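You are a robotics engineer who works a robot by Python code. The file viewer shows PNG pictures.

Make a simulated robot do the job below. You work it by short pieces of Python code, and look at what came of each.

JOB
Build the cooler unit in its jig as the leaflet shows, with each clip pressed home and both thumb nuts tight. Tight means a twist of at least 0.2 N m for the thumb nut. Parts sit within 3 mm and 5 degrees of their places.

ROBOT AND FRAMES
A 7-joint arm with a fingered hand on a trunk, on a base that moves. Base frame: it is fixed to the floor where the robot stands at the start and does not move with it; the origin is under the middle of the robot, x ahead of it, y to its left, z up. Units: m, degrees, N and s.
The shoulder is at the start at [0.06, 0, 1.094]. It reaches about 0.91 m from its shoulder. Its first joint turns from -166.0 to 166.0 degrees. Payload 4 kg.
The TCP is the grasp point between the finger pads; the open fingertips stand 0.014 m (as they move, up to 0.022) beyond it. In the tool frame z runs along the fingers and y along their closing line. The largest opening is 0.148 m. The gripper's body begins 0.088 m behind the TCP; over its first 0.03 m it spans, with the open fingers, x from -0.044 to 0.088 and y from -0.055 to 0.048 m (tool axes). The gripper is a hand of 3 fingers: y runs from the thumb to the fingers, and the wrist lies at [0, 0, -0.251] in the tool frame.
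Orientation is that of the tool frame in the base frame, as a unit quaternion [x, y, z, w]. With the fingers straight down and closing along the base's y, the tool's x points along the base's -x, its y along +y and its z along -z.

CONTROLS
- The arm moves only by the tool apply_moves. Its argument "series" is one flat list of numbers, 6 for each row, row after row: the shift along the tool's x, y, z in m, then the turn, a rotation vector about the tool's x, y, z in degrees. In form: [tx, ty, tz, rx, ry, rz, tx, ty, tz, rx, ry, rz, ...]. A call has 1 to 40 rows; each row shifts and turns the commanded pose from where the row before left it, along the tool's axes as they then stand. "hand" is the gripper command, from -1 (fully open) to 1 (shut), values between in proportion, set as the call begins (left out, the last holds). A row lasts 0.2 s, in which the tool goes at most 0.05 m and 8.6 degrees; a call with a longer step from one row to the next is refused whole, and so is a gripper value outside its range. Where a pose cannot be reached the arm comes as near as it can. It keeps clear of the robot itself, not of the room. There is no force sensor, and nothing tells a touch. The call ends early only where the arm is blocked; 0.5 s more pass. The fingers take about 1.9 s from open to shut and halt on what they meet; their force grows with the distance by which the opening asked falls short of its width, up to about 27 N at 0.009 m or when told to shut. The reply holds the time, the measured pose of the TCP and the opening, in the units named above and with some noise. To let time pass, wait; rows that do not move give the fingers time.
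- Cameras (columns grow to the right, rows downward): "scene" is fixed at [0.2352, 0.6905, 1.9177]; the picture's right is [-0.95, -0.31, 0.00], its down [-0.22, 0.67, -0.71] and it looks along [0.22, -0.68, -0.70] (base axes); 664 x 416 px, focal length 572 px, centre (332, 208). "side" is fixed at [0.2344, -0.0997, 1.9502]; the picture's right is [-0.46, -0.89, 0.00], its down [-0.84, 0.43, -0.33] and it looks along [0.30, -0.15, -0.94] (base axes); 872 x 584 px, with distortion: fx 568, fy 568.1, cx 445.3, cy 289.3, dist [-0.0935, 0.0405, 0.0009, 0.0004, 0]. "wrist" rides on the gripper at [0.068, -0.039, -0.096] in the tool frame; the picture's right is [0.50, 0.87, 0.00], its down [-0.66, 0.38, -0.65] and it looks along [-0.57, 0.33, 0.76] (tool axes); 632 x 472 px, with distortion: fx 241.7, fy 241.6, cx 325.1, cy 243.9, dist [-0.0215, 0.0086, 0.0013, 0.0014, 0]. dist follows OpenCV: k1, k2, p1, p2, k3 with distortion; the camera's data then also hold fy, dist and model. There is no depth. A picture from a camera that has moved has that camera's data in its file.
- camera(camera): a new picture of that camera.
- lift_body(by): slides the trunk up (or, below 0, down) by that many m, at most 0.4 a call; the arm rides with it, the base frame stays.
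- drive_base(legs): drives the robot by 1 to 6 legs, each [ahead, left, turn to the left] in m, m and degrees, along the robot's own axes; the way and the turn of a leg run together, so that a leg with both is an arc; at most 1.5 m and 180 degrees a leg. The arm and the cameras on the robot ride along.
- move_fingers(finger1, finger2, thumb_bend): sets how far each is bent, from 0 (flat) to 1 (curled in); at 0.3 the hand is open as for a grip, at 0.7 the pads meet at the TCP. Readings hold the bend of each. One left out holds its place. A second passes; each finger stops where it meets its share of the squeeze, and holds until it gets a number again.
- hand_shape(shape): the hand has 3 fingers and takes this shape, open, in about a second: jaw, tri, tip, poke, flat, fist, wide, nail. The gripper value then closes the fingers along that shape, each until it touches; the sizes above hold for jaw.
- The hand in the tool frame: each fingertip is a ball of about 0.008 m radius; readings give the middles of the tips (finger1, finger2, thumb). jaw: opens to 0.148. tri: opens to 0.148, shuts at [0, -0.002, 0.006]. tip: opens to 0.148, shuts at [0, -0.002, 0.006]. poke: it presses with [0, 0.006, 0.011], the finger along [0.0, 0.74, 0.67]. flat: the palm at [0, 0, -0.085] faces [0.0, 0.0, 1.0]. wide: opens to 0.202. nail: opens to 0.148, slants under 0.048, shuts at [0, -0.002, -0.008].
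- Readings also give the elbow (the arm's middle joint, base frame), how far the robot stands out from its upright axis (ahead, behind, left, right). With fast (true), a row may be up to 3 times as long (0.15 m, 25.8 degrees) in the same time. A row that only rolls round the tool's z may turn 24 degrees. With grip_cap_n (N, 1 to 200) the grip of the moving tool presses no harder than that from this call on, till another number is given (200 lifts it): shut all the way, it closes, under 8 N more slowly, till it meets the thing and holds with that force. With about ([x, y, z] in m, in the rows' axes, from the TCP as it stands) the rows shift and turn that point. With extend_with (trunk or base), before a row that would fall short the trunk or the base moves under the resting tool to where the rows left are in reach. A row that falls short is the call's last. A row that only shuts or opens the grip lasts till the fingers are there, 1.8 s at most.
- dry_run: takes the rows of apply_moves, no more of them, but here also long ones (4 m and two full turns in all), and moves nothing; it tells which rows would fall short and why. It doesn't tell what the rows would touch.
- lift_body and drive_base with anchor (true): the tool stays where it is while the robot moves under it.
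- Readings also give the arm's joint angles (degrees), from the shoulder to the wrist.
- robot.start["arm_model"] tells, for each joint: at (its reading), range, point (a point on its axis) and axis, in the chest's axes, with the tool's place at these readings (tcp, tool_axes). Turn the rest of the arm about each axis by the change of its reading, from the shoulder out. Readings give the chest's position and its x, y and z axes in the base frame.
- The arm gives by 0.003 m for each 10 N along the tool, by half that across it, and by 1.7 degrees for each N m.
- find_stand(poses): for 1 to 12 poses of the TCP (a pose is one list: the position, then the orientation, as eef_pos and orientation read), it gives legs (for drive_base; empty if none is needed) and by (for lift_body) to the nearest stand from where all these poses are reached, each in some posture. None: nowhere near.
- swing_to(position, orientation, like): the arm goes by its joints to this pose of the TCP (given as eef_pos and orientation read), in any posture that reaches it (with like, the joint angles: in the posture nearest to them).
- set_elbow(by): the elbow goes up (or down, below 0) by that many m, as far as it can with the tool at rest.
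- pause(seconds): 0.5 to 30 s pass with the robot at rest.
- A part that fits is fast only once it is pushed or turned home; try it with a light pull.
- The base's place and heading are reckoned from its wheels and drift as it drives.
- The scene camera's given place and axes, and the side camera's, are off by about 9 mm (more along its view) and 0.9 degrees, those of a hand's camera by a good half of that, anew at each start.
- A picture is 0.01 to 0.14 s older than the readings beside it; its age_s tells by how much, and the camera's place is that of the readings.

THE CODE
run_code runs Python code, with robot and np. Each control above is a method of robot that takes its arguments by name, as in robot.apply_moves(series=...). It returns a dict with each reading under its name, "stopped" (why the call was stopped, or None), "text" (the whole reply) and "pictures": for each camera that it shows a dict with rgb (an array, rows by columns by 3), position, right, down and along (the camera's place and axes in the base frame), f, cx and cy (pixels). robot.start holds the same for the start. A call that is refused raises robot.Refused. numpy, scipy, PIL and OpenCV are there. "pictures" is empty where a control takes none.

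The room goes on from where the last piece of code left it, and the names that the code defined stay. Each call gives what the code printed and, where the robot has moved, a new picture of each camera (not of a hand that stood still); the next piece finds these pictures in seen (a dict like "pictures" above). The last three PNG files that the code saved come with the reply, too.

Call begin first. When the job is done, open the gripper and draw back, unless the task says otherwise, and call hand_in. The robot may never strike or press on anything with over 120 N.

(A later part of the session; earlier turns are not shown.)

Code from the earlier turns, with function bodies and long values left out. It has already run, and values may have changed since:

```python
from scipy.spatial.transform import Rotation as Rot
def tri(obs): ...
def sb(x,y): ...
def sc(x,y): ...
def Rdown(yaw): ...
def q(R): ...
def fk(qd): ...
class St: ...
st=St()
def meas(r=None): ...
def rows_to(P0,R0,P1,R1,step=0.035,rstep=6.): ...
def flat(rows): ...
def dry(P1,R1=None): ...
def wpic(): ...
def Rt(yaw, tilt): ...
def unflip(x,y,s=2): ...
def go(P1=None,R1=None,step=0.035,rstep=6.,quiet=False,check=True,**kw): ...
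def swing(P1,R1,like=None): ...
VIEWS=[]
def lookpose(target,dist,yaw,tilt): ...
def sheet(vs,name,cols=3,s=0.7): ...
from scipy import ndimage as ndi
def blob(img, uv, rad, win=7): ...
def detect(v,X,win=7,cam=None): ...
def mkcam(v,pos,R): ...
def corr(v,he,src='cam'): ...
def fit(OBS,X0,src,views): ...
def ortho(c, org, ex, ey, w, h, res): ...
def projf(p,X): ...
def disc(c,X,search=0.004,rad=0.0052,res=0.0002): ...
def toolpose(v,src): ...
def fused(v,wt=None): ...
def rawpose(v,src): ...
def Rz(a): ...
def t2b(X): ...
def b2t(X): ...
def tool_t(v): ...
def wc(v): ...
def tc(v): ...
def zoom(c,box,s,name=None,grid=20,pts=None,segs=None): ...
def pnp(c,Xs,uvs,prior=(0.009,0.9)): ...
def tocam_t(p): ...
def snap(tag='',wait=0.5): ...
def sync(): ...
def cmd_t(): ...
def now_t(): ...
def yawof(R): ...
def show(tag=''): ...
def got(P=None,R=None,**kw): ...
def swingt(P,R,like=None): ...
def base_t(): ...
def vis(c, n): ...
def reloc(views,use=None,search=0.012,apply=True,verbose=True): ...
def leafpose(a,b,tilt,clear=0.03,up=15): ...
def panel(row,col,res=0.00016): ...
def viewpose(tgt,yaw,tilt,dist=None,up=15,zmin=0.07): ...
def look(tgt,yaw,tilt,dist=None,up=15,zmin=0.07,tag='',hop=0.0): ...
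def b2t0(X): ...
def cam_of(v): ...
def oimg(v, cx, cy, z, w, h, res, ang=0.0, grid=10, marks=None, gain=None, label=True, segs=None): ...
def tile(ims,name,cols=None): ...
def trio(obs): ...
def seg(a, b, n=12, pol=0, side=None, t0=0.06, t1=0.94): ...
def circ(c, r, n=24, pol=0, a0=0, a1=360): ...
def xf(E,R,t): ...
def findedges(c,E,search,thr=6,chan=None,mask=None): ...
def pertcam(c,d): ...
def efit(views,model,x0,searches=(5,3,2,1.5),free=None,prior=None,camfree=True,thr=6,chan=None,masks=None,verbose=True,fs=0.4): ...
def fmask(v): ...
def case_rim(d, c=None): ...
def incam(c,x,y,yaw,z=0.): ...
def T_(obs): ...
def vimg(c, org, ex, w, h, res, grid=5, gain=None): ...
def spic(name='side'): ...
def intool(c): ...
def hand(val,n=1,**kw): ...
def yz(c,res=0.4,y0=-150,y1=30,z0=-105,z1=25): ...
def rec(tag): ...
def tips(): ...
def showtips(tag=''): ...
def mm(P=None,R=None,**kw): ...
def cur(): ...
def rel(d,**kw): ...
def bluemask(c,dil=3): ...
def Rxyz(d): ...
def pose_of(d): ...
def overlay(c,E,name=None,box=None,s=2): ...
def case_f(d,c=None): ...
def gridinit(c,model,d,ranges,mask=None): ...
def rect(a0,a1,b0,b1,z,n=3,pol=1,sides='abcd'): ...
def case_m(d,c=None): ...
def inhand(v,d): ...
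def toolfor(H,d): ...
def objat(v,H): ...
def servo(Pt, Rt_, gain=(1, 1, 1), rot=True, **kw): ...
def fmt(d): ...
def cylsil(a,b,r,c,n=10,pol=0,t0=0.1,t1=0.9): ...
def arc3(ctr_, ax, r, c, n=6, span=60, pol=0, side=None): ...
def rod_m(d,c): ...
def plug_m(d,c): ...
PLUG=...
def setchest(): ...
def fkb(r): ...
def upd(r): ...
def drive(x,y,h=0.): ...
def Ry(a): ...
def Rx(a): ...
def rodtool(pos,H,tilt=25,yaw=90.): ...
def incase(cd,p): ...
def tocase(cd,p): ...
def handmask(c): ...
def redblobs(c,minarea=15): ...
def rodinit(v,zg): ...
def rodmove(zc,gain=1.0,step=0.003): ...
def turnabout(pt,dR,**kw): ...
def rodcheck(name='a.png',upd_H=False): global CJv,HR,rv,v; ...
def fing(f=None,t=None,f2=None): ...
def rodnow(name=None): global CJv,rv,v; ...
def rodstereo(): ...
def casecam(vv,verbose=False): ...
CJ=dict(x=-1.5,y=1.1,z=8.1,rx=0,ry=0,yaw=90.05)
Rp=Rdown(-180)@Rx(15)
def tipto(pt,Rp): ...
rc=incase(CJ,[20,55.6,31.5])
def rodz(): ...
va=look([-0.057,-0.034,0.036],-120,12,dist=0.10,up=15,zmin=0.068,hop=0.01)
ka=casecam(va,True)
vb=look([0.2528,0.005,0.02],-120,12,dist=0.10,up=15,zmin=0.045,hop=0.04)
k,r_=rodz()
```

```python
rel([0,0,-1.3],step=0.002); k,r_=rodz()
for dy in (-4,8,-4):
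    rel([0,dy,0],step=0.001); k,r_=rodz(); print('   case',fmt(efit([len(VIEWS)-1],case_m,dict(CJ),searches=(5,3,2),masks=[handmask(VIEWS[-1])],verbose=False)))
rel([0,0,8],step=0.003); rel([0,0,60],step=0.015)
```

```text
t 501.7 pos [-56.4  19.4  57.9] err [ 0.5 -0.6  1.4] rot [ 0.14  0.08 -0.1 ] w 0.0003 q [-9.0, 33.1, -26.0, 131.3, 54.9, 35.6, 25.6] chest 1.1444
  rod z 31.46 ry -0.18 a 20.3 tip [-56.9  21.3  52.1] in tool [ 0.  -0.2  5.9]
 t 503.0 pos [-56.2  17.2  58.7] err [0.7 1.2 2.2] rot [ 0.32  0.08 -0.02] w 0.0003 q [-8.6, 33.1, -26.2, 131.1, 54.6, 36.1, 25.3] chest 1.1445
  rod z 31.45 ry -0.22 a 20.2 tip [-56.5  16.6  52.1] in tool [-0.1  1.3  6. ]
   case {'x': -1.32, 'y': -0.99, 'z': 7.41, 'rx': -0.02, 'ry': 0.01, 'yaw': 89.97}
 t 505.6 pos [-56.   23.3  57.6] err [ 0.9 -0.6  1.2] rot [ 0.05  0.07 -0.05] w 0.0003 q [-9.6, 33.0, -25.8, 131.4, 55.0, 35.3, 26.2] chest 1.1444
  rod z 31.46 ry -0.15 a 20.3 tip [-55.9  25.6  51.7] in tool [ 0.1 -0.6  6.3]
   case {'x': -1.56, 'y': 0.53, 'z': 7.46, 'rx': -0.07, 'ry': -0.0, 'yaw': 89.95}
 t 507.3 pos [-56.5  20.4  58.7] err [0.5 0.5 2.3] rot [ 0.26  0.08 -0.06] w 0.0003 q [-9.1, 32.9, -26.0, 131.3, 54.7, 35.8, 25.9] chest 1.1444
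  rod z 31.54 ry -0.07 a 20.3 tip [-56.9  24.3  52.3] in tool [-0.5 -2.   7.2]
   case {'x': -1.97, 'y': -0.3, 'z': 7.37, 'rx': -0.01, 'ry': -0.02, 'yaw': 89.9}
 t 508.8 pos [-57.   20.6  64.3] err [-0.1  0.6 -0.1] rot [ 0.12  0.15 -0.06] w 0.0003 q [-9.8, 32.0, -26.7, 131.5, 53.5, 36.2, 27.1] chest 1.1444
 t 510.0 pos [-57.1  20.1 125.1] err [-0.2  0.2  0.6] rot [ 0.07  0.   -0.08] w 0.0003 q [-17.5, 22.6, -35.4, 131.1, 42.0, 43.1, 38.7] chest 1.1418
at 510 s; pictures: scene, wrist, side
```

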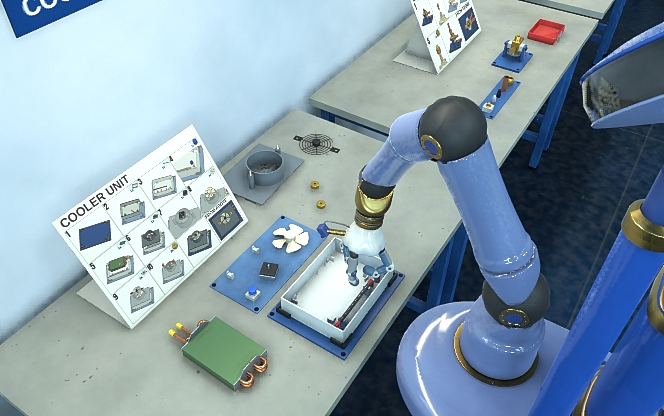

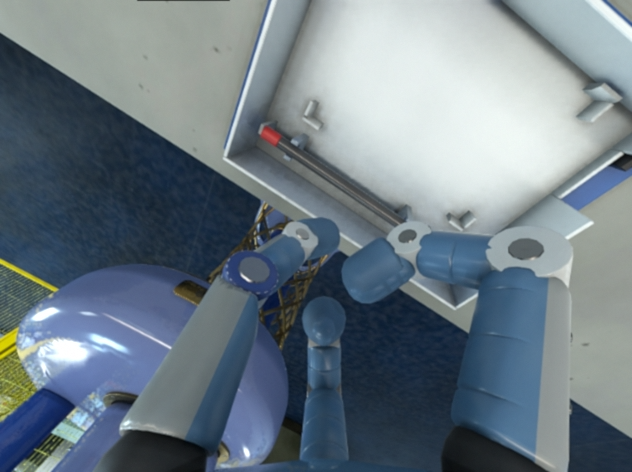

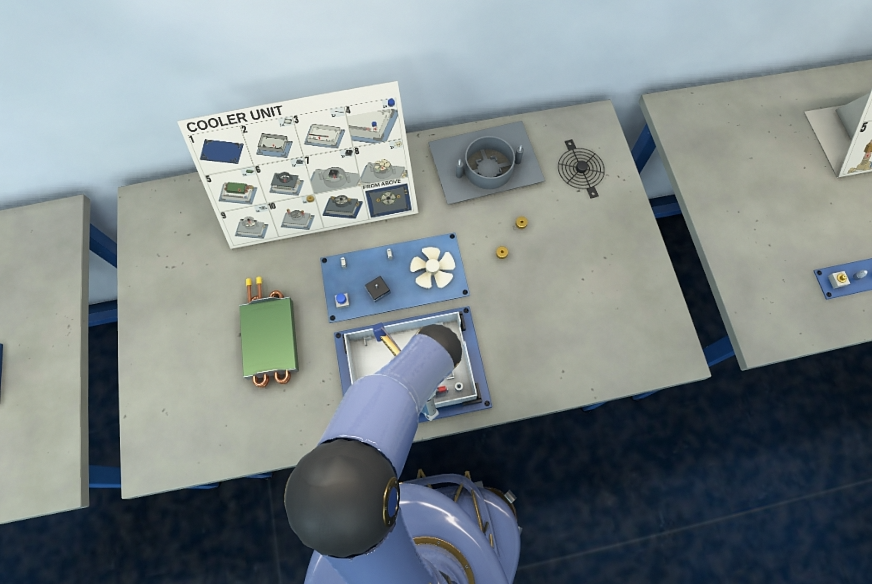

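```python
mm([60,60,150],Rdown(-165))
upd(robot.hand_shape(shape='jaw')); hand(0.52,grip_cap_n=10); showtips()
Pg=np.array([170.1,114.8,34.0]); Rg=Rdown(-165)
mm(Pg+[0,0,70],Rg); mm(Pg+[0,0,18],step=0.012)
v=snap(); p2=efit([v['id']],plug_m,dict(PLUG),free=['x','y'],searches=(5,3,2),thr=4)
Pg=np.array([p2['x'],p2['y'],34.0])
servo(Pg,Rg,step=0.004)
v=snap(); p2=efit([v['id']],plug_m,dict(PLUG),free=['x','y'],searches=(5,3,2),thr=4); print(inhand(v,p2)[1])
overlay(v['id'],plug_m(p2,wc(v)),'a.png',box=(230,150,430,320),s=4);
```

```text
t 511.3 pos [ 59.6  60.7 150.3] err [-0.4  0.7  0.3] rot [-0.07  0.13  0.22] w 0.0003 q [-32.0, 32.7, -36.9, 107.1, 25.5, 48.8, 56.4] chest 1.1418
 w 0.036 r [21.1 22.7 25.8] tips [[18.0, 11.0, 5.1], [-19.6, 11.4, 3.5], [-0.4, -25.8, 4.8]]
 t 515.9 pos [171.5 114.2 104.5] err [ 1.4 -0.6  0.5] rot [0.05 0.26 0.19] w 0.0368 q [-26.9, 53.1, -31.6, 77.1, 29.6, 58.3, 64.1] chest 1.1418
 t 517.4 pos [170.4 115.2  52.1] err [0.3 0.4 0.1] rot [ 0.1  -0.02  0.25] w 0.0368 q [-26.6, 58.1, -30.6, 78.0, 33.0, 52.8, 62.0] chest 1.1427
{'x': (170.05, 0.14), 'y': (115.17, 0.0)} [(133, 30, 0.26)]
 t 519.2 pos [170.3 114.2  34.4] err [ 0.6 -0.5  0.4] rot [ 0.18 -0.01 -0.08] w 0.0368 q [-26.1, 59.9, -29.9, 77.8, 33.7, 51.2, 62.1] chest 1.1427
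{'x': (170.36, 0.12), 'y': (114.67, 0.13)} [(134, 30, 0.12)]
[ 0.2505 -0.1873  2.4685]
at 520 s; pictures: scene, wrist, side, a.png
```

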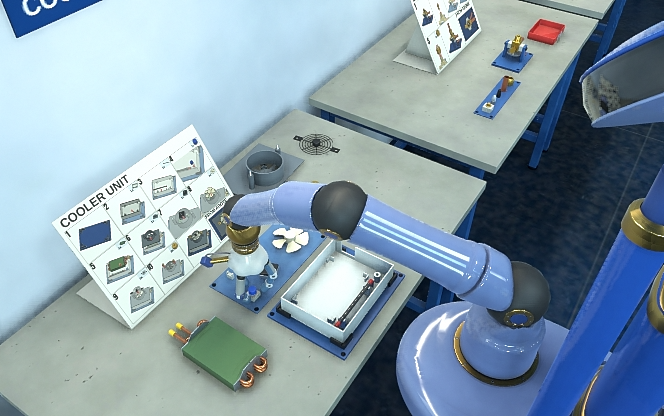

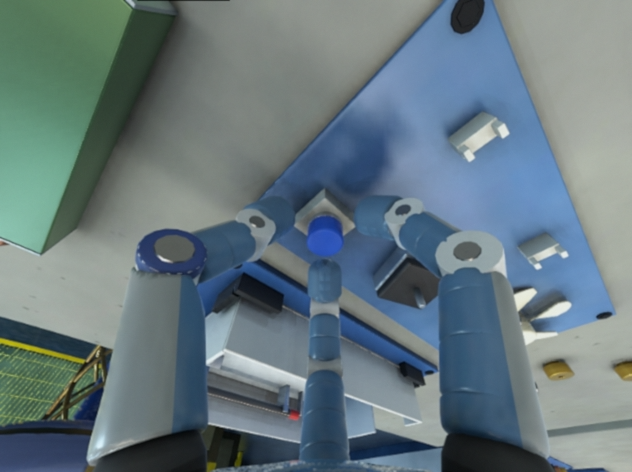

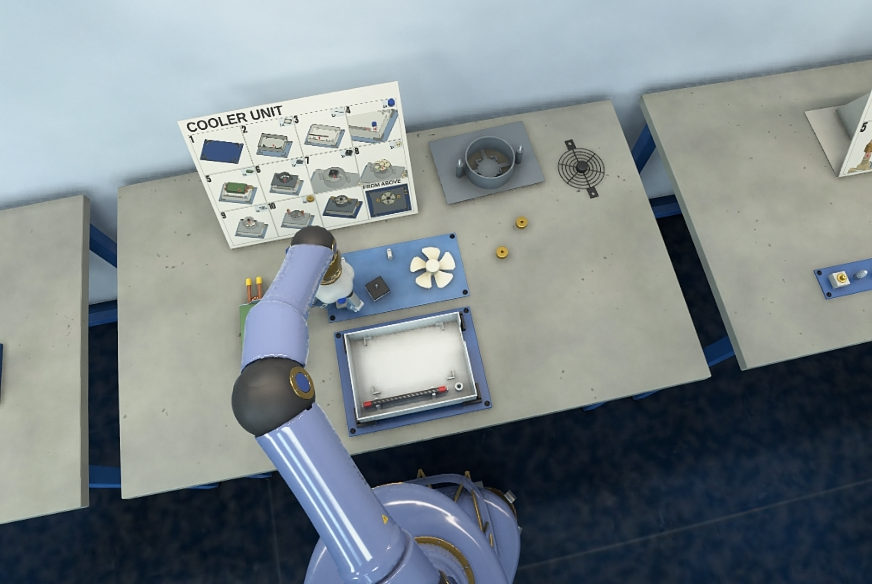

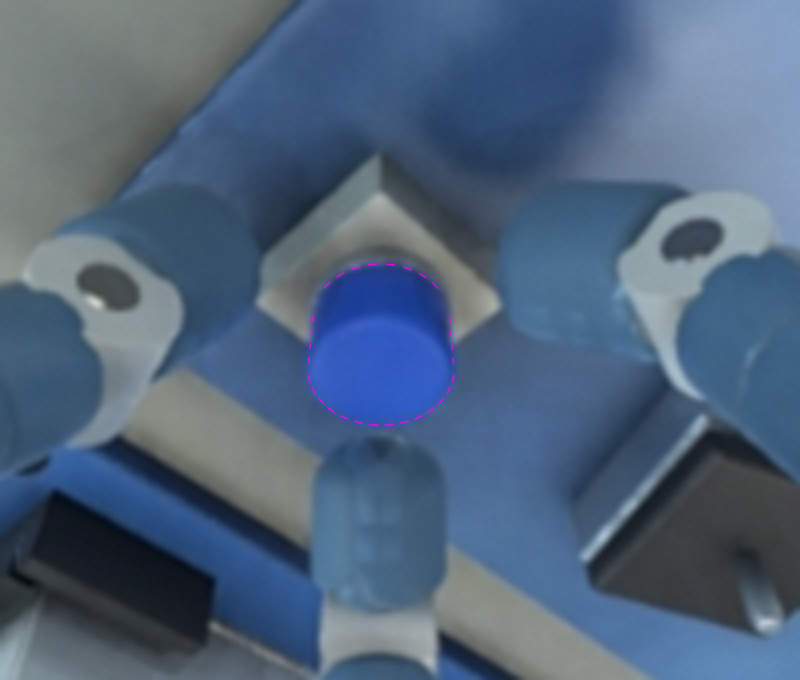

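```python
rel([0,0,-1.3],step=0.002)
hand(0.68); hand(1.0,grip_cap_n=10); upd(robot.pause(seconds=0.7)); showtips(); show()
v0=snap(); p2=efit([v0['id']],plug_m,dict(p2),free=['x','y','z'],searches=(4,3,2),thr=4,prior=dict(z=1)); print(inhand(v0,p2)[1])
rel([0,0,22],step=0.003); v=snap(wait=1); showtips()
p3=efit([v['id']],plug_m,dict(p2,z=p2['z']+22),free=['x','y','z'],searches=(4,3,2),thr=4,prior=dict(z=1)); print(inhand(v,p3)[1])
tile([overlay(v0['id'],plug_m(p2,wc(v0)),box=(270,160,380,290),s=6),zoom(wc(v),(270,160,380,290),6,grid=0)],'a.png')
```

```text
t 520.2 pos [169.3 115.4  32.8] err [-0.4  0.7  0.2] rot [0.16 0.01 0.  ] w 0.0368 q [-26.2, 60.0, -29.8, 77.9, 33.7, 51.0, 62.1] chest 1.1427
 w 0.0202 r [15.3 14.6 14.8] tips [[13.8, 6.6, 4.2], [-12.9, 6.9, 4.2], [-0.2, -14.8, 5.0]]
 t 523.1 pos [169.3 115.4  32.8] err [-0.4  0.6  0.2] rot [0.17 0.01 0.  ] w 0.0202 q [-26.2, 60.0, -29.8, 77.9, 33.7, 51.0, 62.1] chest 1.1427
{'x': (169.82, 0.64), 'y': (115.35, 0.0), 'z': (31.53, 0.63)} [(135, 22, 1.01)]
[0.6782 0.4381 1.1001]
 t 525.5 pos [170.2 115.1  54.2] err [ 0.4  0.3 -0.4] rot [ 0.2  -0.06 -0.03] w 0.0206 q [-26.6, 57.8, -30.6, 78.1, 32.8, 52.9, 62.6] chest 1.1427
 w 0.0206 r [15.7 14.8 15.1] tips [[13.3, 8.3, 4.0], [-13.1, 6.9, 4.7], [0.2, -15.1, 4.1]]
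{'x': (169.81, 0.42), 'y': (115.88, 0.42), 'z': (53.15, 0.65)} [(136, 22, 0.16)]
[ 0.4858 -0.5123  0.6459]
at 527 s; pictures: scene, wrist, side, a.png
```

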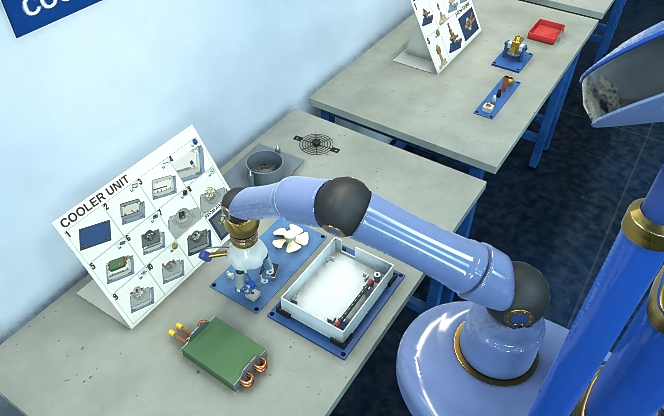

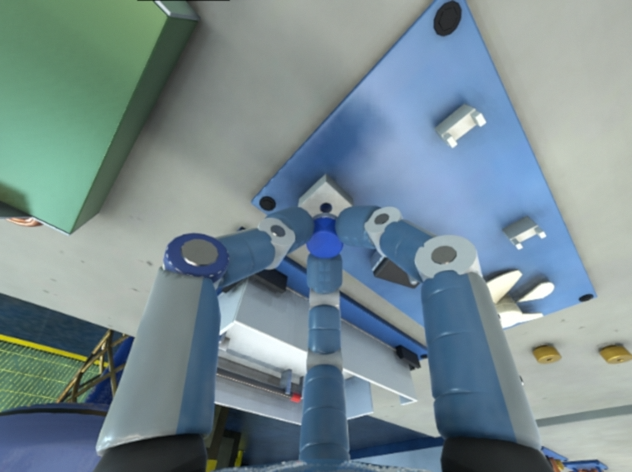

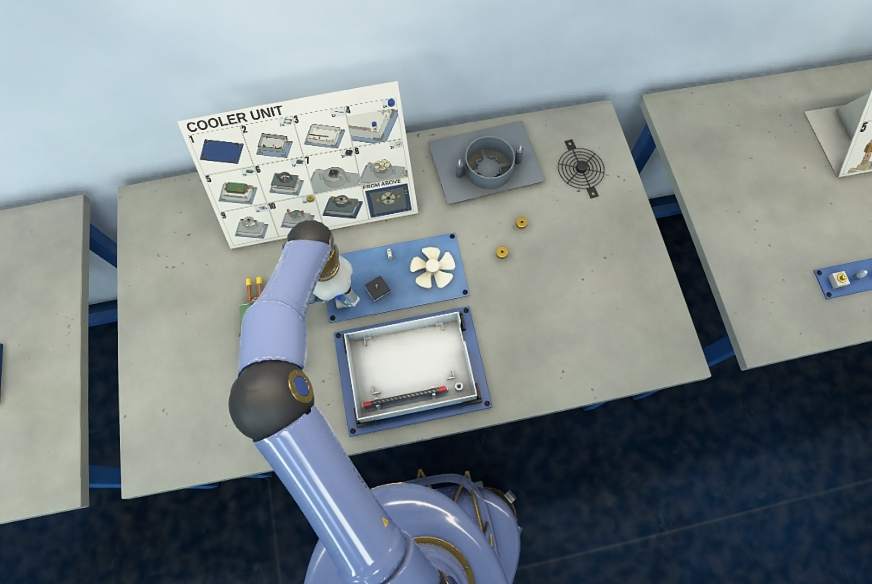

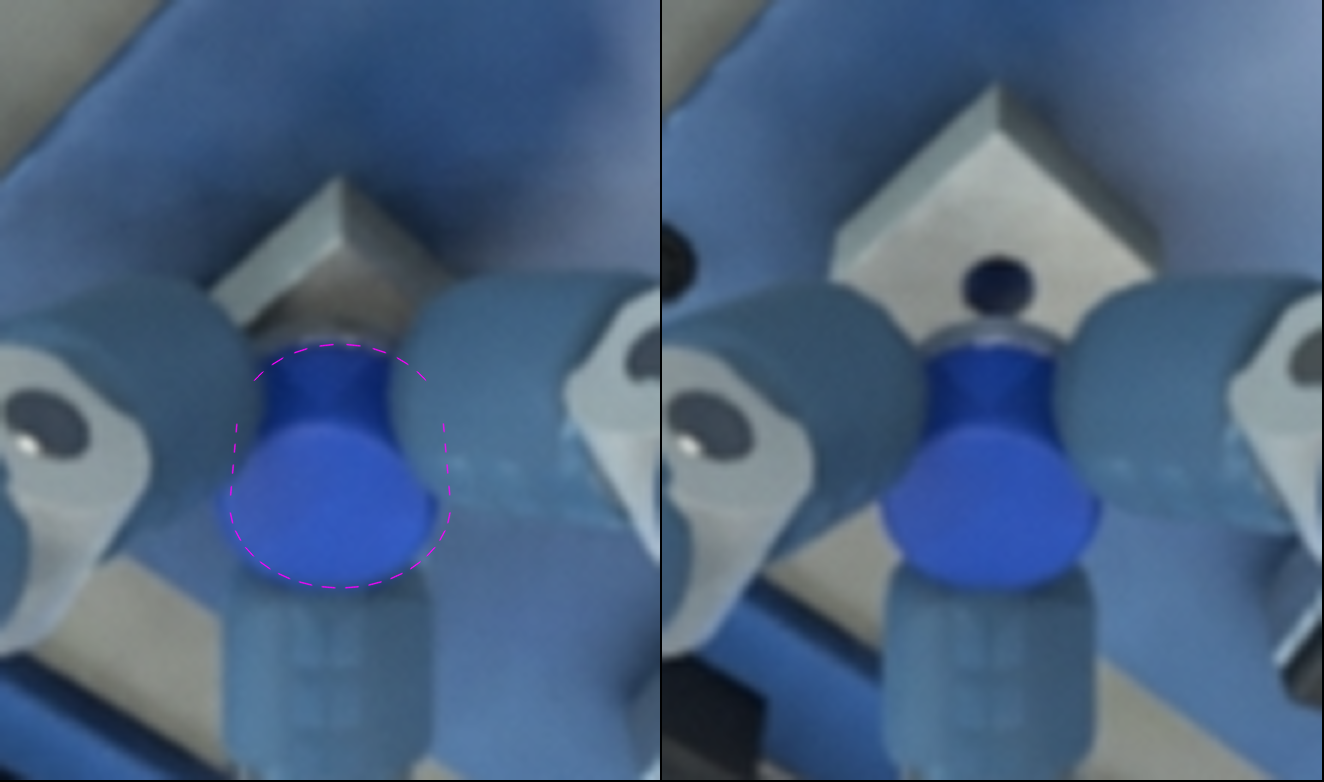

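```python
PLT=np.array([0.25,-0.25,0.9])   # plug's top in the tool frame
STEM=PLT+[0,0,16+5]
def lean(phi,tau): 
    # wrist leans toward direction phi (deg) by tau
    return Rot.from_rotvec(np.array([-np.sin(np.radians(phi)),np.cos(np.radians(phi)),0])*tau,degrees=True).as_matrix()
Rs=lean(45,4)@Rdown(-165)
def casefit(v,verbose=False): return efit([v['id']],case_m,dict(CJ),searches=(5,3,2),masks=[handmask(v)],prior=dict(z=0.5,rx=0.15,ry=0.15),verbose=verbose)
def plugcheck(name='a.png'):
    global v,CJv,sp
    v=snap(); CJv=casefit(v); p,R=tool_t(v); sp=p*1e3+R@STEM
    s_=efit([v['id']],lambda d,c: np.vstack([circ((d['x'],d['y'],d['z']),7.95,24,1),circ((d['x'],d['y'],d['z']),4,16,-1)]),dict(zip('xyz',incase(CJv,[-85.8,55.9,26.1]))),free=['x','y'],searches=(2,1.5),masks=[handmask(v)],verbose=False)
    print('  stem pt in case',np.round(tocase(CJv,sp),1),'socket seen at',np.round(tocase(CJv,[s_['x'],s_['y'],s_['z']]),1),'case',fmt(CJv)); showtips()
    overlay(v['id'],case_m(CJv),name,box=(220,130,430,300),s=4)
rel([0,0,60],step=0.015)
sk=incase(CJ,[-85.8,55.9,26.1])
mm(sk+[0,0,60]-Rs@STEM,Rs,step=0.025); servo(sk+[0,0,26]-Rs@STEM,Rs,step=0.006); plugcheck()
```

```text
t 527.8 pos [170.4 115.9 115.3] err [0.7 1.2 0.7] rot [ 0.19 -0.08 -0.  ] w 0.0206 q [-27.8, 52.0, -32.7, 77.6, 29.9, 58.9, 64.4] chest 1.1426
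 t 530.9 pos [-53.2 -84.1 116.7] err [ 3.2 -0.2  0.6] rot [ 0.07 -0.05  0.34] w 0.0205 q [-17.4, 27.2, -40.5, 126.4, 23.6, 36.3, 34.4] chest 1.1429
 t 532.5 pos [-59.1 -83.8  80.4] err [ 0.5  0.  -1. ] rot [0.09 0.02 0.18] w 0.0205 q [-13.1, 31.6, -35.5, 128.0, 28.7, 30.5, 30.6] chest 1.1429
  stem pt in case [-84.4  59.   51.2] socket seen at [-85.9  55.7  26.1] case {'x': -1.33, 'y': 0.08, 'z': 7.81, 'rx': -0.03, 'ry': 0.03, 'yaw': 89.82}
 w 0.0205 r [15.7 15.3 15.1] tips [[13.3, 8.3, 4.0], [-13.6, 7.1, 3.9], [0.2, -15.1, 4.1]]
at 533 s; pictures: scene, wrist, side, a.png
```

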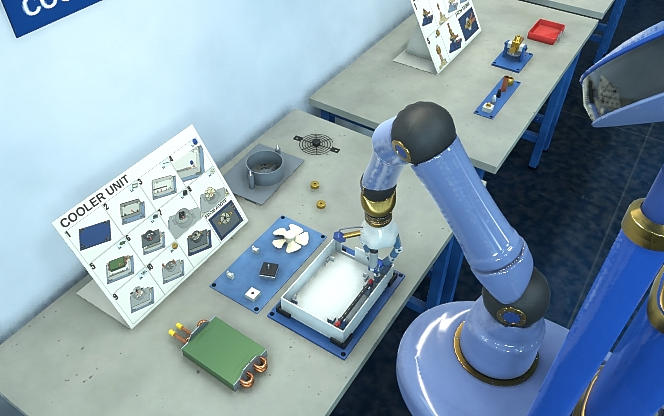

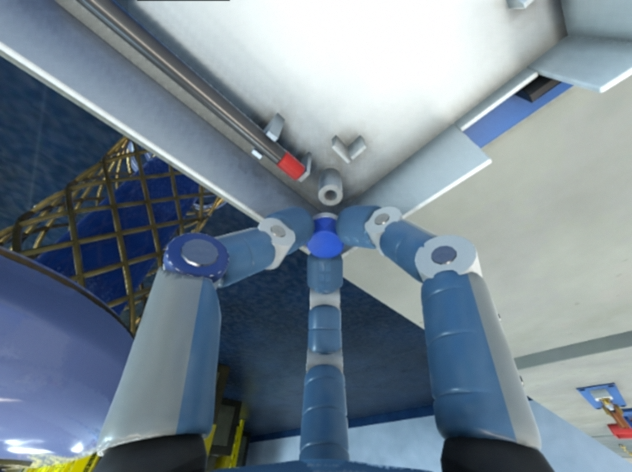

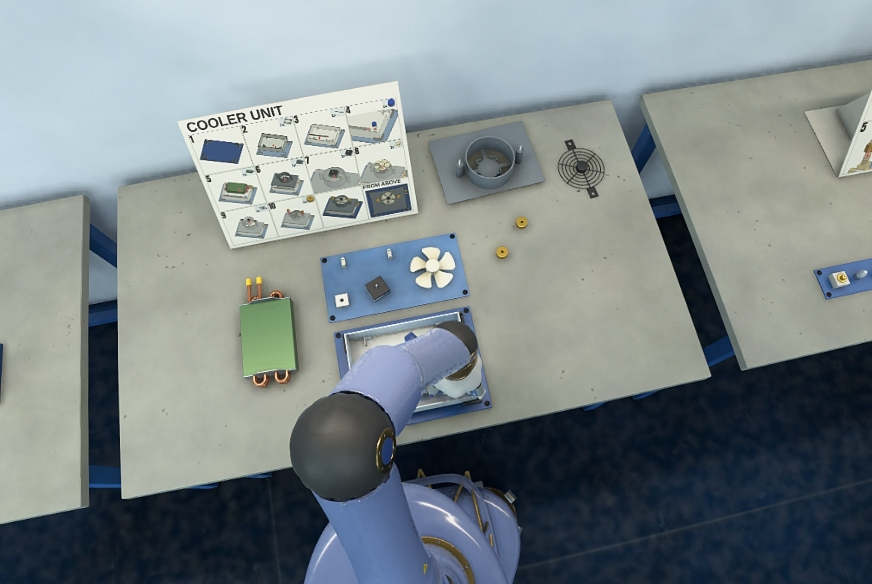

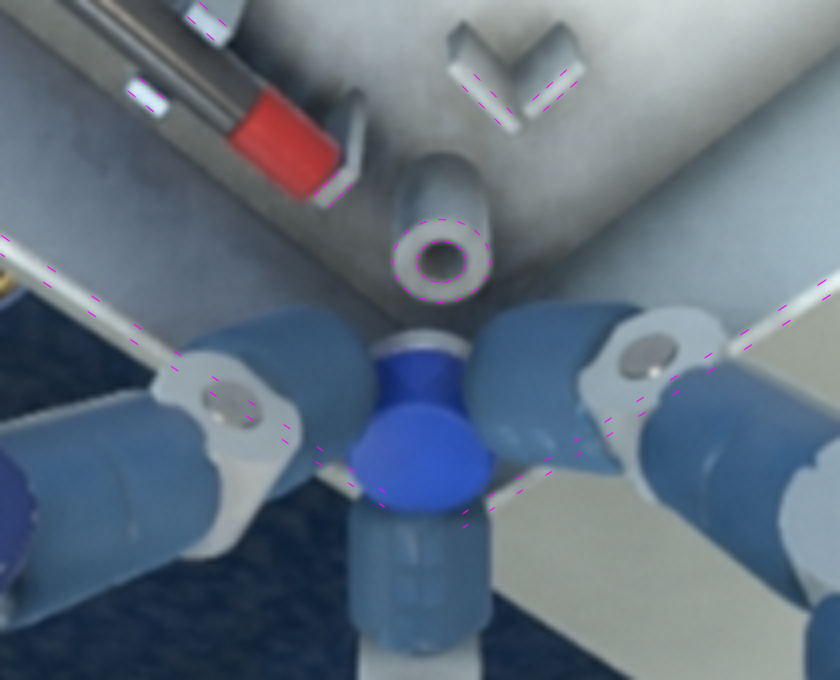

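```python
def servo(Pt,Rt_,gain=(1,1,1),rot=True,settle=True,**kw):
    if settle: upd(robot.pause(seconds=0.6))
    p,R=now_t(); pc,Rcm=cur()
    return mm(pc+(np.array(Pt)-p*1e3)*np.array(gain),(Rt_@R.T@Rcm) if rot else Rcm,**kw)
def plugmove(zc,gain=1.0,step=0.003):
    tgt=incase(CJv,[-85.85,55.8,zc]); rel((tgt-sp)*[gain,gain,1],step=step)
plugmove(40); plugcheck()
plugmove(32,0.8); plugcheck()
```

```text
t 534.1 pos [-56.6 -84.9  69.7] err [-0.1  0.4 -0.5] rot [0.15 0.08 0.16] w 0.0205 q [-11.4, 33.4, -33.7, 127.4, 30.1, 29.3, 29.5] chest 1.1429
  stem pt in case [-86.1  56.2  40.1] socket seen at [-85.9  55.8  26.1] case {'x': -1.04, 'y': 0.58, 'z': 7.95, 'rx': -0.02, 'ry': 0.04, 'yaw': 89.89}
 w 0.0205 r [15.7 15.3 15.1] tips [[13.3, 8.3, 4.0], [-13.6, 7.1, 3.9], [0.2, -15.1, 4.1]]
 t 535.7 pos [-55.1 -85.9  61.6] err [ 1.  -0.8 -0.5] rot [ 0.14 -0.03  0.19] w 0.0205 q [-10.3, 34.6, -32.4, 127.1, 31.2, 28.2, 28.6] chest 1.1429
  stem pt in case [-86.7  54.9  31.4] socket seen at [-86.1  55.1  26.1] case {'x': -1.25, 'y': 0.37, 'z': 8.18, 'rx': -0.02, 'ry': 0.03, 'yaw': 89.8}
 w 0.0205 r [15.7 15.3 15.1] tips [[13.3, 8.3, 4.0], [-13.6, 7.1, 3.9], [0.2, -15.1, 4.1]]
at 536 s; pictures: scene, wrist, side, a.png
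```

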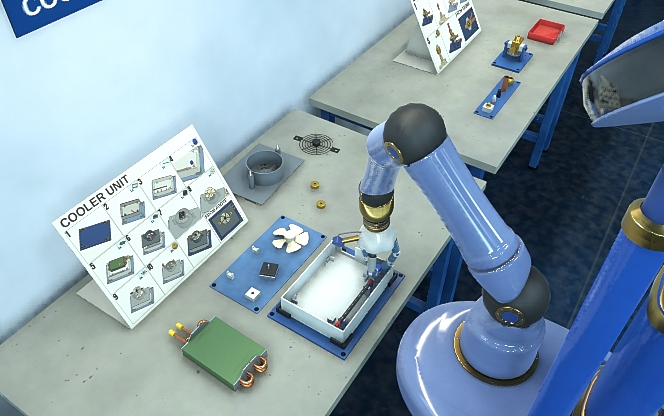

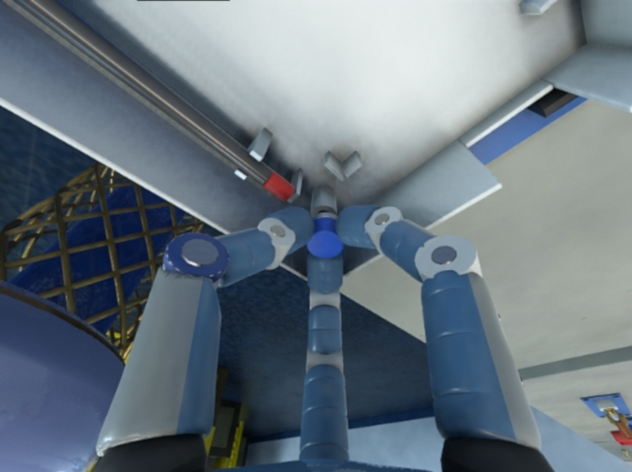

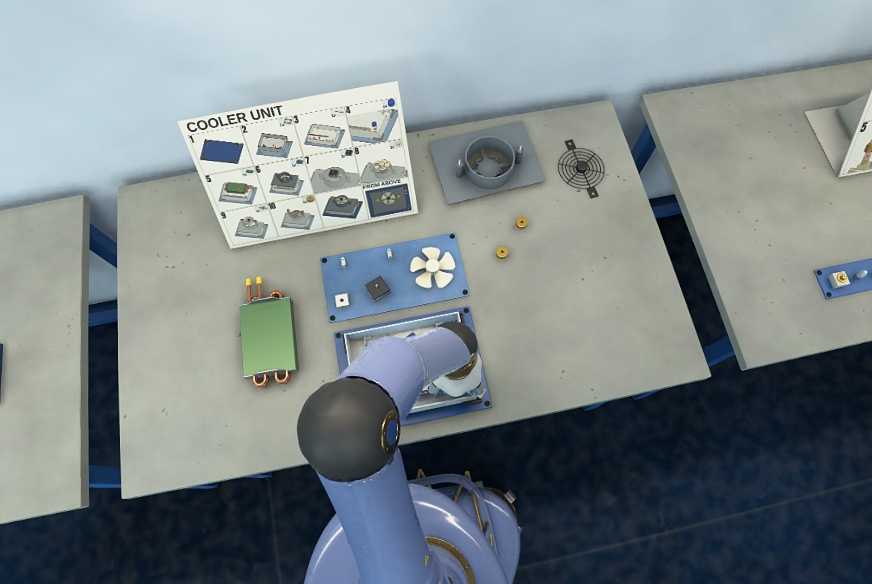

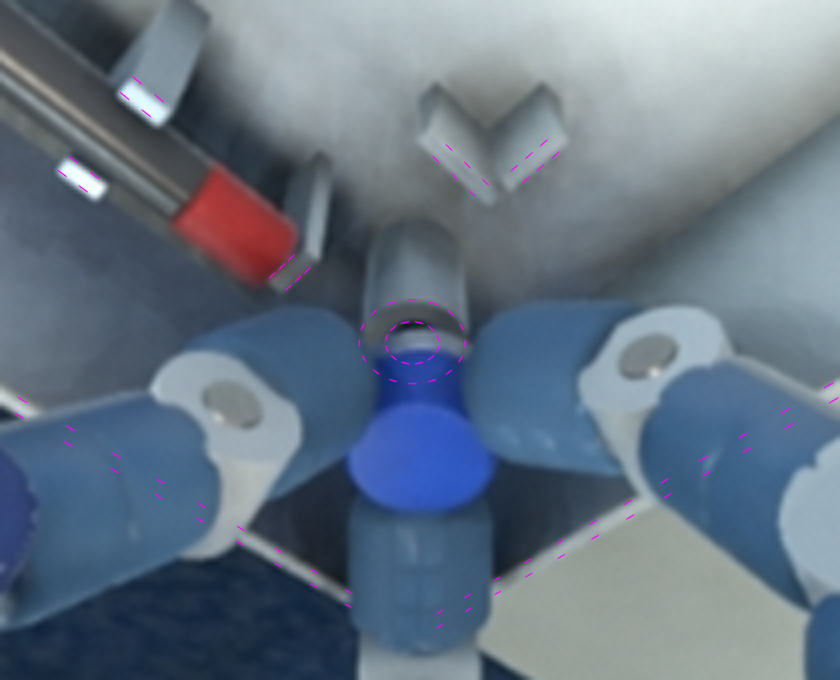

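```python
def plugblob(v):
    im=v['rgb'][200:270,295:355].astype(float); m=(im[...,2]-im[...,1]>70); return np.round(np.array(ndi.center_of_mass(m))[::-1]+[295,200],2)
print(plugblob(v))
plugmove(30.5,0.7); plugcheck(); print(plugblob(v))
z0=cur()[0][2]-sp[2]
for i in range(5):
    plugmove(tocase(CJv,sp)[2]-2,0.4,step=0.002); plugcheck(); print(plugblob(v),'give',round(sp[2]+z0-cur()[0][2],1))
    if sp[2]+z0-cur()[0][2]>1.6 or tocase(CJv,sp)[2]<21.8: break
```

```text
[324.83 240.04]
 t 536.7 pos [-55.1 -85.1  61.1] err [ 1.6 -0.7 -0.1] rot [ 0.12 -0.08  0.17] w 0.0205 q [-10.3, 34.6, -32.3, 127.2, 31.3, 28.0, 28.6] chest 1.1429
  stem pt in case [-85.8  55.3  30.9] socket seen at [-85.3  55.2  26.1] case {'x': -0.77, 'y': 0.22, 'z': 8.5, 'rx': -0.03, 'ry': 0.04, 'yaw': 89.71}
 w 0.0205 r [15.7 15.3 15.1] tips [[13.3, 8.3, 4.0], [-13.6, 7.1, 3.9], [0.2, -15.1, 4.1]]
[324.89 240.56]
 t 537.9 pos [-55.6 -84.   58.4] err [ 1.3  0.5 -0.8] rot [ 0.14 -0.08  0.08] w 0.0205 q [-10.1, 34.9, -31.9, 127.3, 31.7, 27.6, 28.5] chest 1.1429
  stem pt in case [-84.9  55.8  28.4] socket seen at [-85.8  55.9  26.1] case {'x': -0.98, 'y': 0.01, 'z': 7.97, 'rx': -0.04, 'ry': -0.0, 'yaw': 89.66}
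 w 0.0205 r [15.7 15.3 15.1] tips [[13.3, 8.3, 4.0], [-13.6, 7.1, 3.9], [0.2, -15.1, 4.1]]
[324.86 240.75] give -1.1
 t 539.1 pos [-56.1 -84.8  56.2] err [ 0.8  0.  -1. ] rot [0.16 0.   0.13] w 0.0203 q [-9.6, 35.2, -31.5, 127.3, 31.9, 27.3, 28.1] chest 1.1429
  stem pt in case [-86.3  56.1  26.5] socket seen at [-86.9  57.8  26.1] case {'x': -0.75, 'y': 0.57, 'z': 7.9, 'rx': -0.01, 'ry': 0.04, 'yaw': 89.63}
 w 0.0203 r [15.5 14.6 15.1] tips [[13.0, 8.4, 5.2], [-12.1, 8.1, 4.4], [0.2, -15.1, 4.1]]
[325.69 239.5 ] give -1.0
 t 540.4 pos [-55.5 -84.7  55. ] err [ 1.3  0.  -0.1] rot [ 0.08 -0.01  0.09] w 0.0203 q [-9.6, 35.4, -31.4, 127.2, 32.0, 27.2, 28.2] chest 1.143
  stem pt in case [-85.7  55.7  25.2] socket seen at [-85.8  55.9  26.1] case {'x': -0.56, 'y': -0.01, 'z': 7.88, 'rx': -0.01, 'ry': 0.03, 'yaw': 89.63}
 w 0.0203 r [15.5 14.6 15.1] tips [[13.0, 8.4, 5.2], [-12.1, 8.1, 4.4], [0.2, -15.1, 4.1]]
[325.59 239.69] give -0.3
 t 541.3 pos [-55.4 -84.7  54.5] err [1.4 0.  1.4] rot [-0.06  0.1   0.22] w 0.0205 q [-9.8, 35.6, -31.5, 127.1, 31.9, 27.2, 28.3] chest 1.143
  stem pt in case [-86.   55.8  24.6] socket seen at [-86.1  55.3  26.1] case {'x': -0.81, 'y': 0.56, 'z': 7.87, 'rx': -0.03, 'ry': 0.0, 'yaw': 89.64}
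 w 0.0205 r [15.5 14.6 15.1] tips [[13.0, 8.4, 5.2], [-12.1, 8.1, 4.4], [0.2, -15.1, 4.1]]
[325.61 239.59] give 1.0
 t 542.4 pos [-55.6 -85.   53.7] err [ 1.2 -0.3  2.5] rot [-0.29  0.3   0.08] w 0.0207 q [-10.1, 35.9, -31.7, 127.0, 31.8, 27.2, 28.7] chest 1.143
  stem pt in case [-86.1  55.8  24.2] socket seen at [-85.6  55.6  26.1] case {'x': -0.92, 'y': 0.17, 'z': 7.87, 'rx': -0.04, 'ry': -0.01, 'yaw': 89.66}
 w 0.0204 r [15.5 14.6 15.1] tips [[13.0, 8.4, 5.2], [-12.1, 8.1, 4.4], [0.2, -15.1, 4.1]]
[324.92 239.27] give 2.6
at 543 s; pictures: scene, wrist, side, a.png
```

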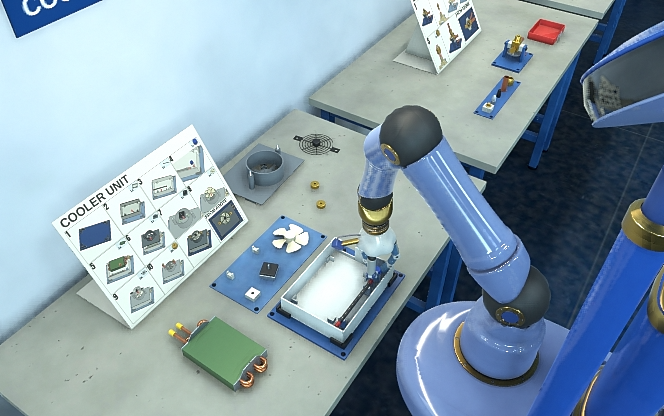

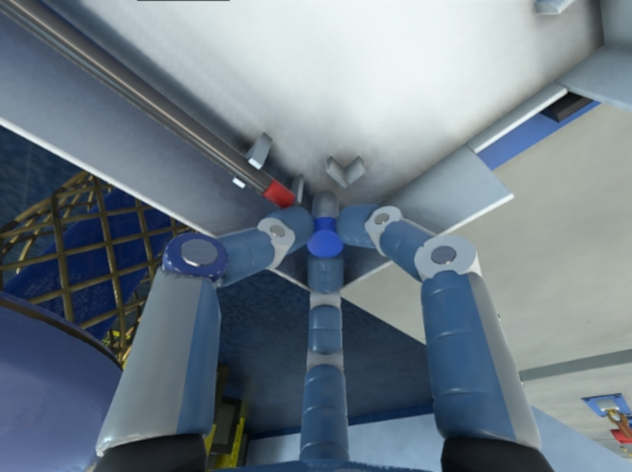

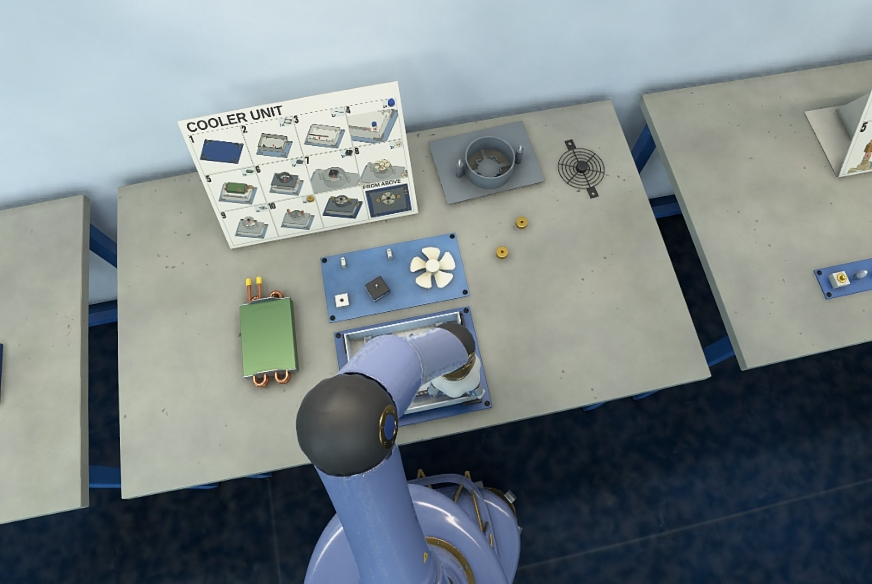

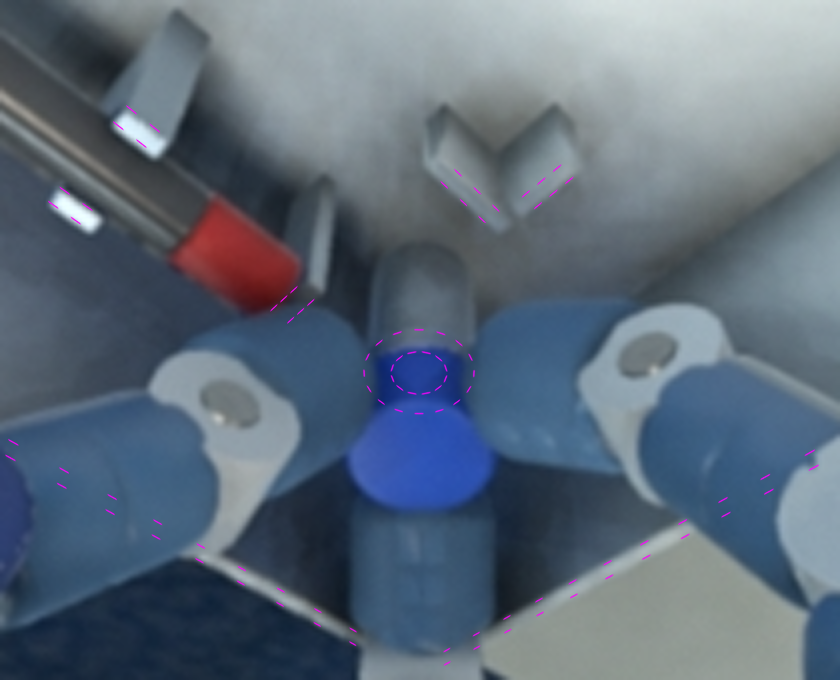

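```python
print(st.r['bend'])
rel([0,0,2.5],step=0.002); plugcheck(); print(plugblob(v))
b=st.r['bend']
upd(robot.move_fingers(finger1=0.645,finger2=0.66,thumb_bend=0.645)); plugcheck(); print(plugblob(v))
```

```text
[0.67, 0.67, 0.65]
 t 543.5 pos [-55.7 -84.7  54.1] err [ 1.1 -0.   0.5] rot [-0.21  0.4   0.15] w 0.0203 q [-10.2, 35.8, -31.8, 127.0, 31.7, 27.4, 28.7] chest 1.1428
  stem pt in case [-85.9  55.5  24.5] socket seen at [-85.6  55.8  26.1] case {'x': -0.67, 'y': 0.49, 'z': 7.94, 'rx': -0.05, 'ry': -0.01, 'yaw': 89.79}
 w 0.0203 r [15.5 14.6 15.1] tips [[13.0, 8.4, 5.2], [-12.1, 8.1, 4.4], [0.2, -15.1, 4.1]]
[324.72 239.24]
  stem pt in case [-85.9  56.7  25.6] socket seen at [-85.8  55.9  26.1] case {'x': -0.72, 'y': 0.59, 'z': 7.91, 'rx': -0.03, 'ry': 0.01, 'yaw': 89.77}
 w 0.0175 r [19.1 16.1 19.6] tips [[17.1, 8.6, 4.1], [-12.8, 9.8, 4.3], [0.3, -19.6, 7.4]]
[325.43 231.12]
at 546 s; pictures: scene, wrist, side, a.png
```

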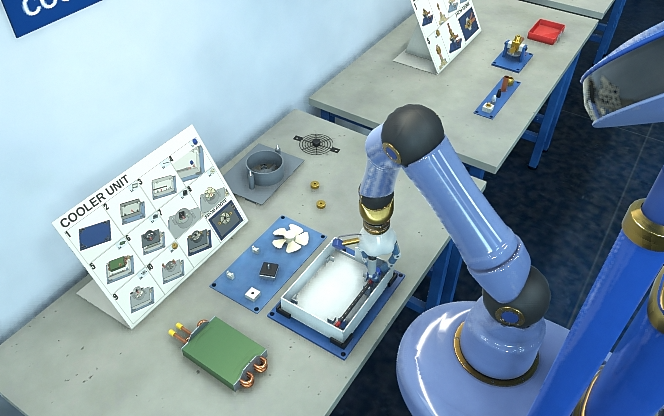

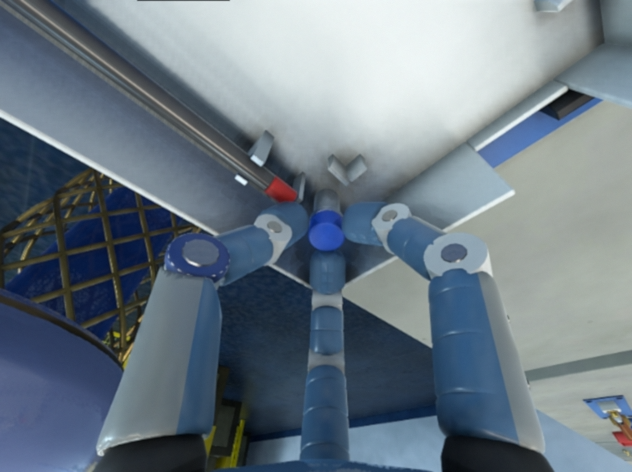

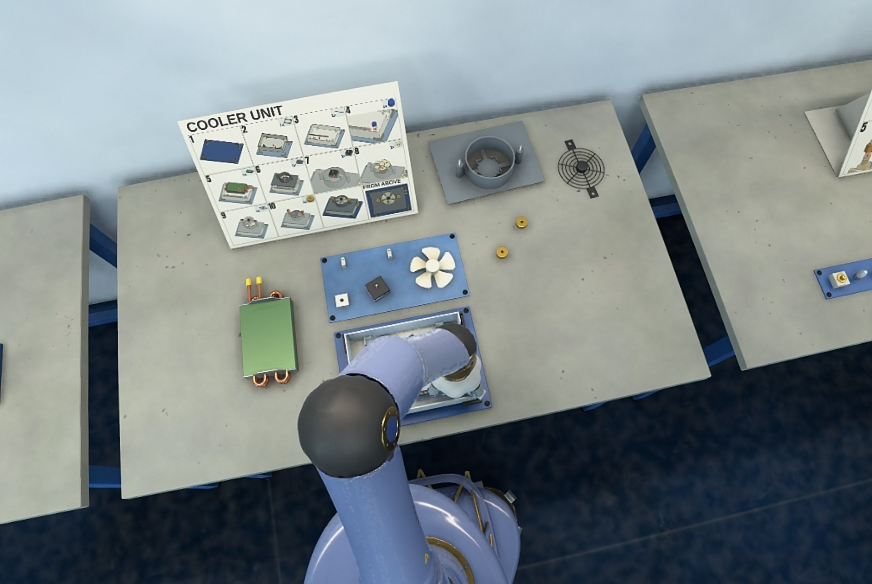

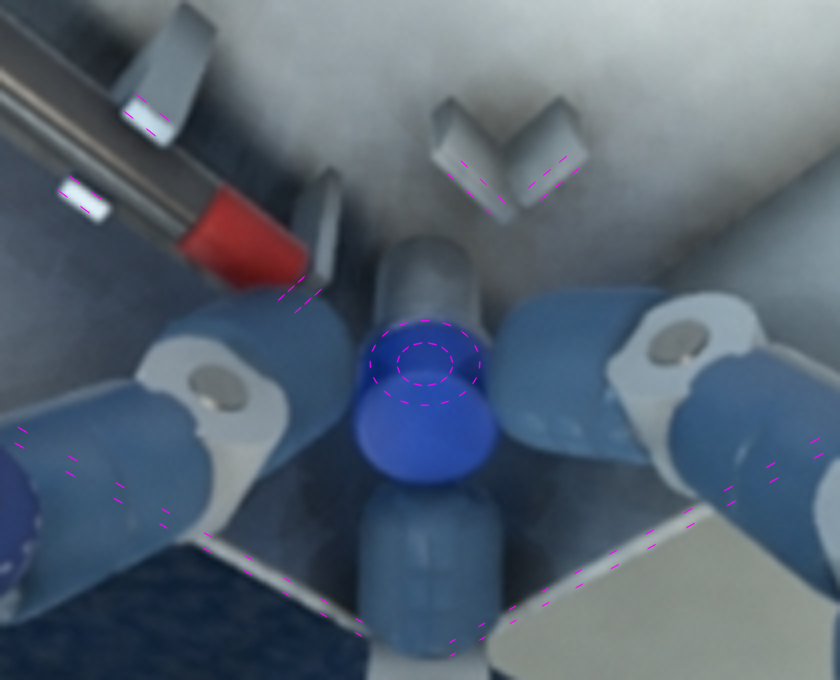

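```python
def plugnow(name=None,vv=None):
    vv=vv or snap(); k=casecam(vv)
    p_=efit([k],plug_m,dict(PLUG,x=-85.8,y=55.8,z=42),free=['x','y','z'],searches=(4,3,2),thr=4,prior=dict(x=0.6,y=0.6,z=3))
    if name: overlay(k,plug_m(p_,k),name,box=(220,100,430,300),s=4)
    return k,p_
rel([0.5,0.5,6],step=0.002); rel([0,0,14],step=0.003); 
k,p_=plugnow('a.png')
rel([10,10,50],step=0.012)
CJ=dict(x=-0.8,y=0.4,z=8.0,rx=0,ry=0,yaw=89.75)
upd(robot.hand_shape(shape='poke'))
# thumb's base toward the inside of the case, so the curled fingers stand over the corner, above the rim
Rp=Rdown(-225)@Rx(8)
pt=incase(CJ,[-85.8,55.8,42.1])
mm(*tipto(pt+[0,0,70],Rp)); mm(*tipto(pt+[0,0,25],Rp),step=0.01); servo(*tipto(pt+[0,0,13],Rp),step=0.003)
k,p_=plugnow('b.png'); print(now_t()[0]*1e3+now_t()[1]@tips()[2],pt)
```

```text
t 546.9 pos [-56.1 -84.3  59.1] err [ 0.2 -0.1 -0.5] rot [0.14 0.08 0.13] w 0.0179 q [-10.1, 34.8, -32.0, 127.3, 31.4, 27.8, 28.6] chest 1.1429
 t 548.4 pos [-56.1 -84.6  73.3] err [ 0.2 -0.4 -0.4] rot [ 0.13 -0.02  0.2 ] w 0.0179 q [-11.9, 32.8, -34.1, 127.4, 29.5, 29.7, 30.1] chest 1.1429
{'x': (-85.83, 0.34), 'y': (55.39, 0.36), 'z': (41.09, 0.62)} [(148, 30, 0.17)]
 t 550.3 pos [-47.2 -74.8 123. ] err [-0.9 -0.6 -0.6] rot [ 0.14 -0.01  0.11] w 0.0179 q [-19.4, 26.7, -40.9, 125.5, 22.5, 37.8, 37.7] chest 1.1429
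 t 554.6 pos [-58.6 -84.7 125.8] err [-1.2  0.8 -0.6] rot [0.08 0.18 0.31] w 0.0002 q [-16.6, 25.3, -48.4, 130.8, 45.0, 38.9, 68.1] chest 1.1422
 t 556.2 pos [-57.  -84.9  81.5] err [0.4 0.7 0.1] rot [0.01 0.15 0.04] w 0.0002 q [-9.6, 31.5, -40.3, 131.4, 55.3, 33.9, 59.0] chest 1.1422
 t 558.1 pos [-57.3 -86.2  69.2] err [-0.1  0.3 -0.2] rot [-0.   -0.26 -0.17] w 0.0002 q [-6.9, 32.8, -37.5, 131.9, 59.2, 31.9, 55.0] chest 1.1422
{'x': (-85.32, 0.25), 'y': (55.46, 0.49), 'z': (41.03, 1.08)} [(149, 19, 0.42)]
[-56.3828 -85.0531  62.8919] [-56.9738 -85.1557  50.1   ]
at 559 s; pictures: scene, wrist, side, a.png, b.png
```

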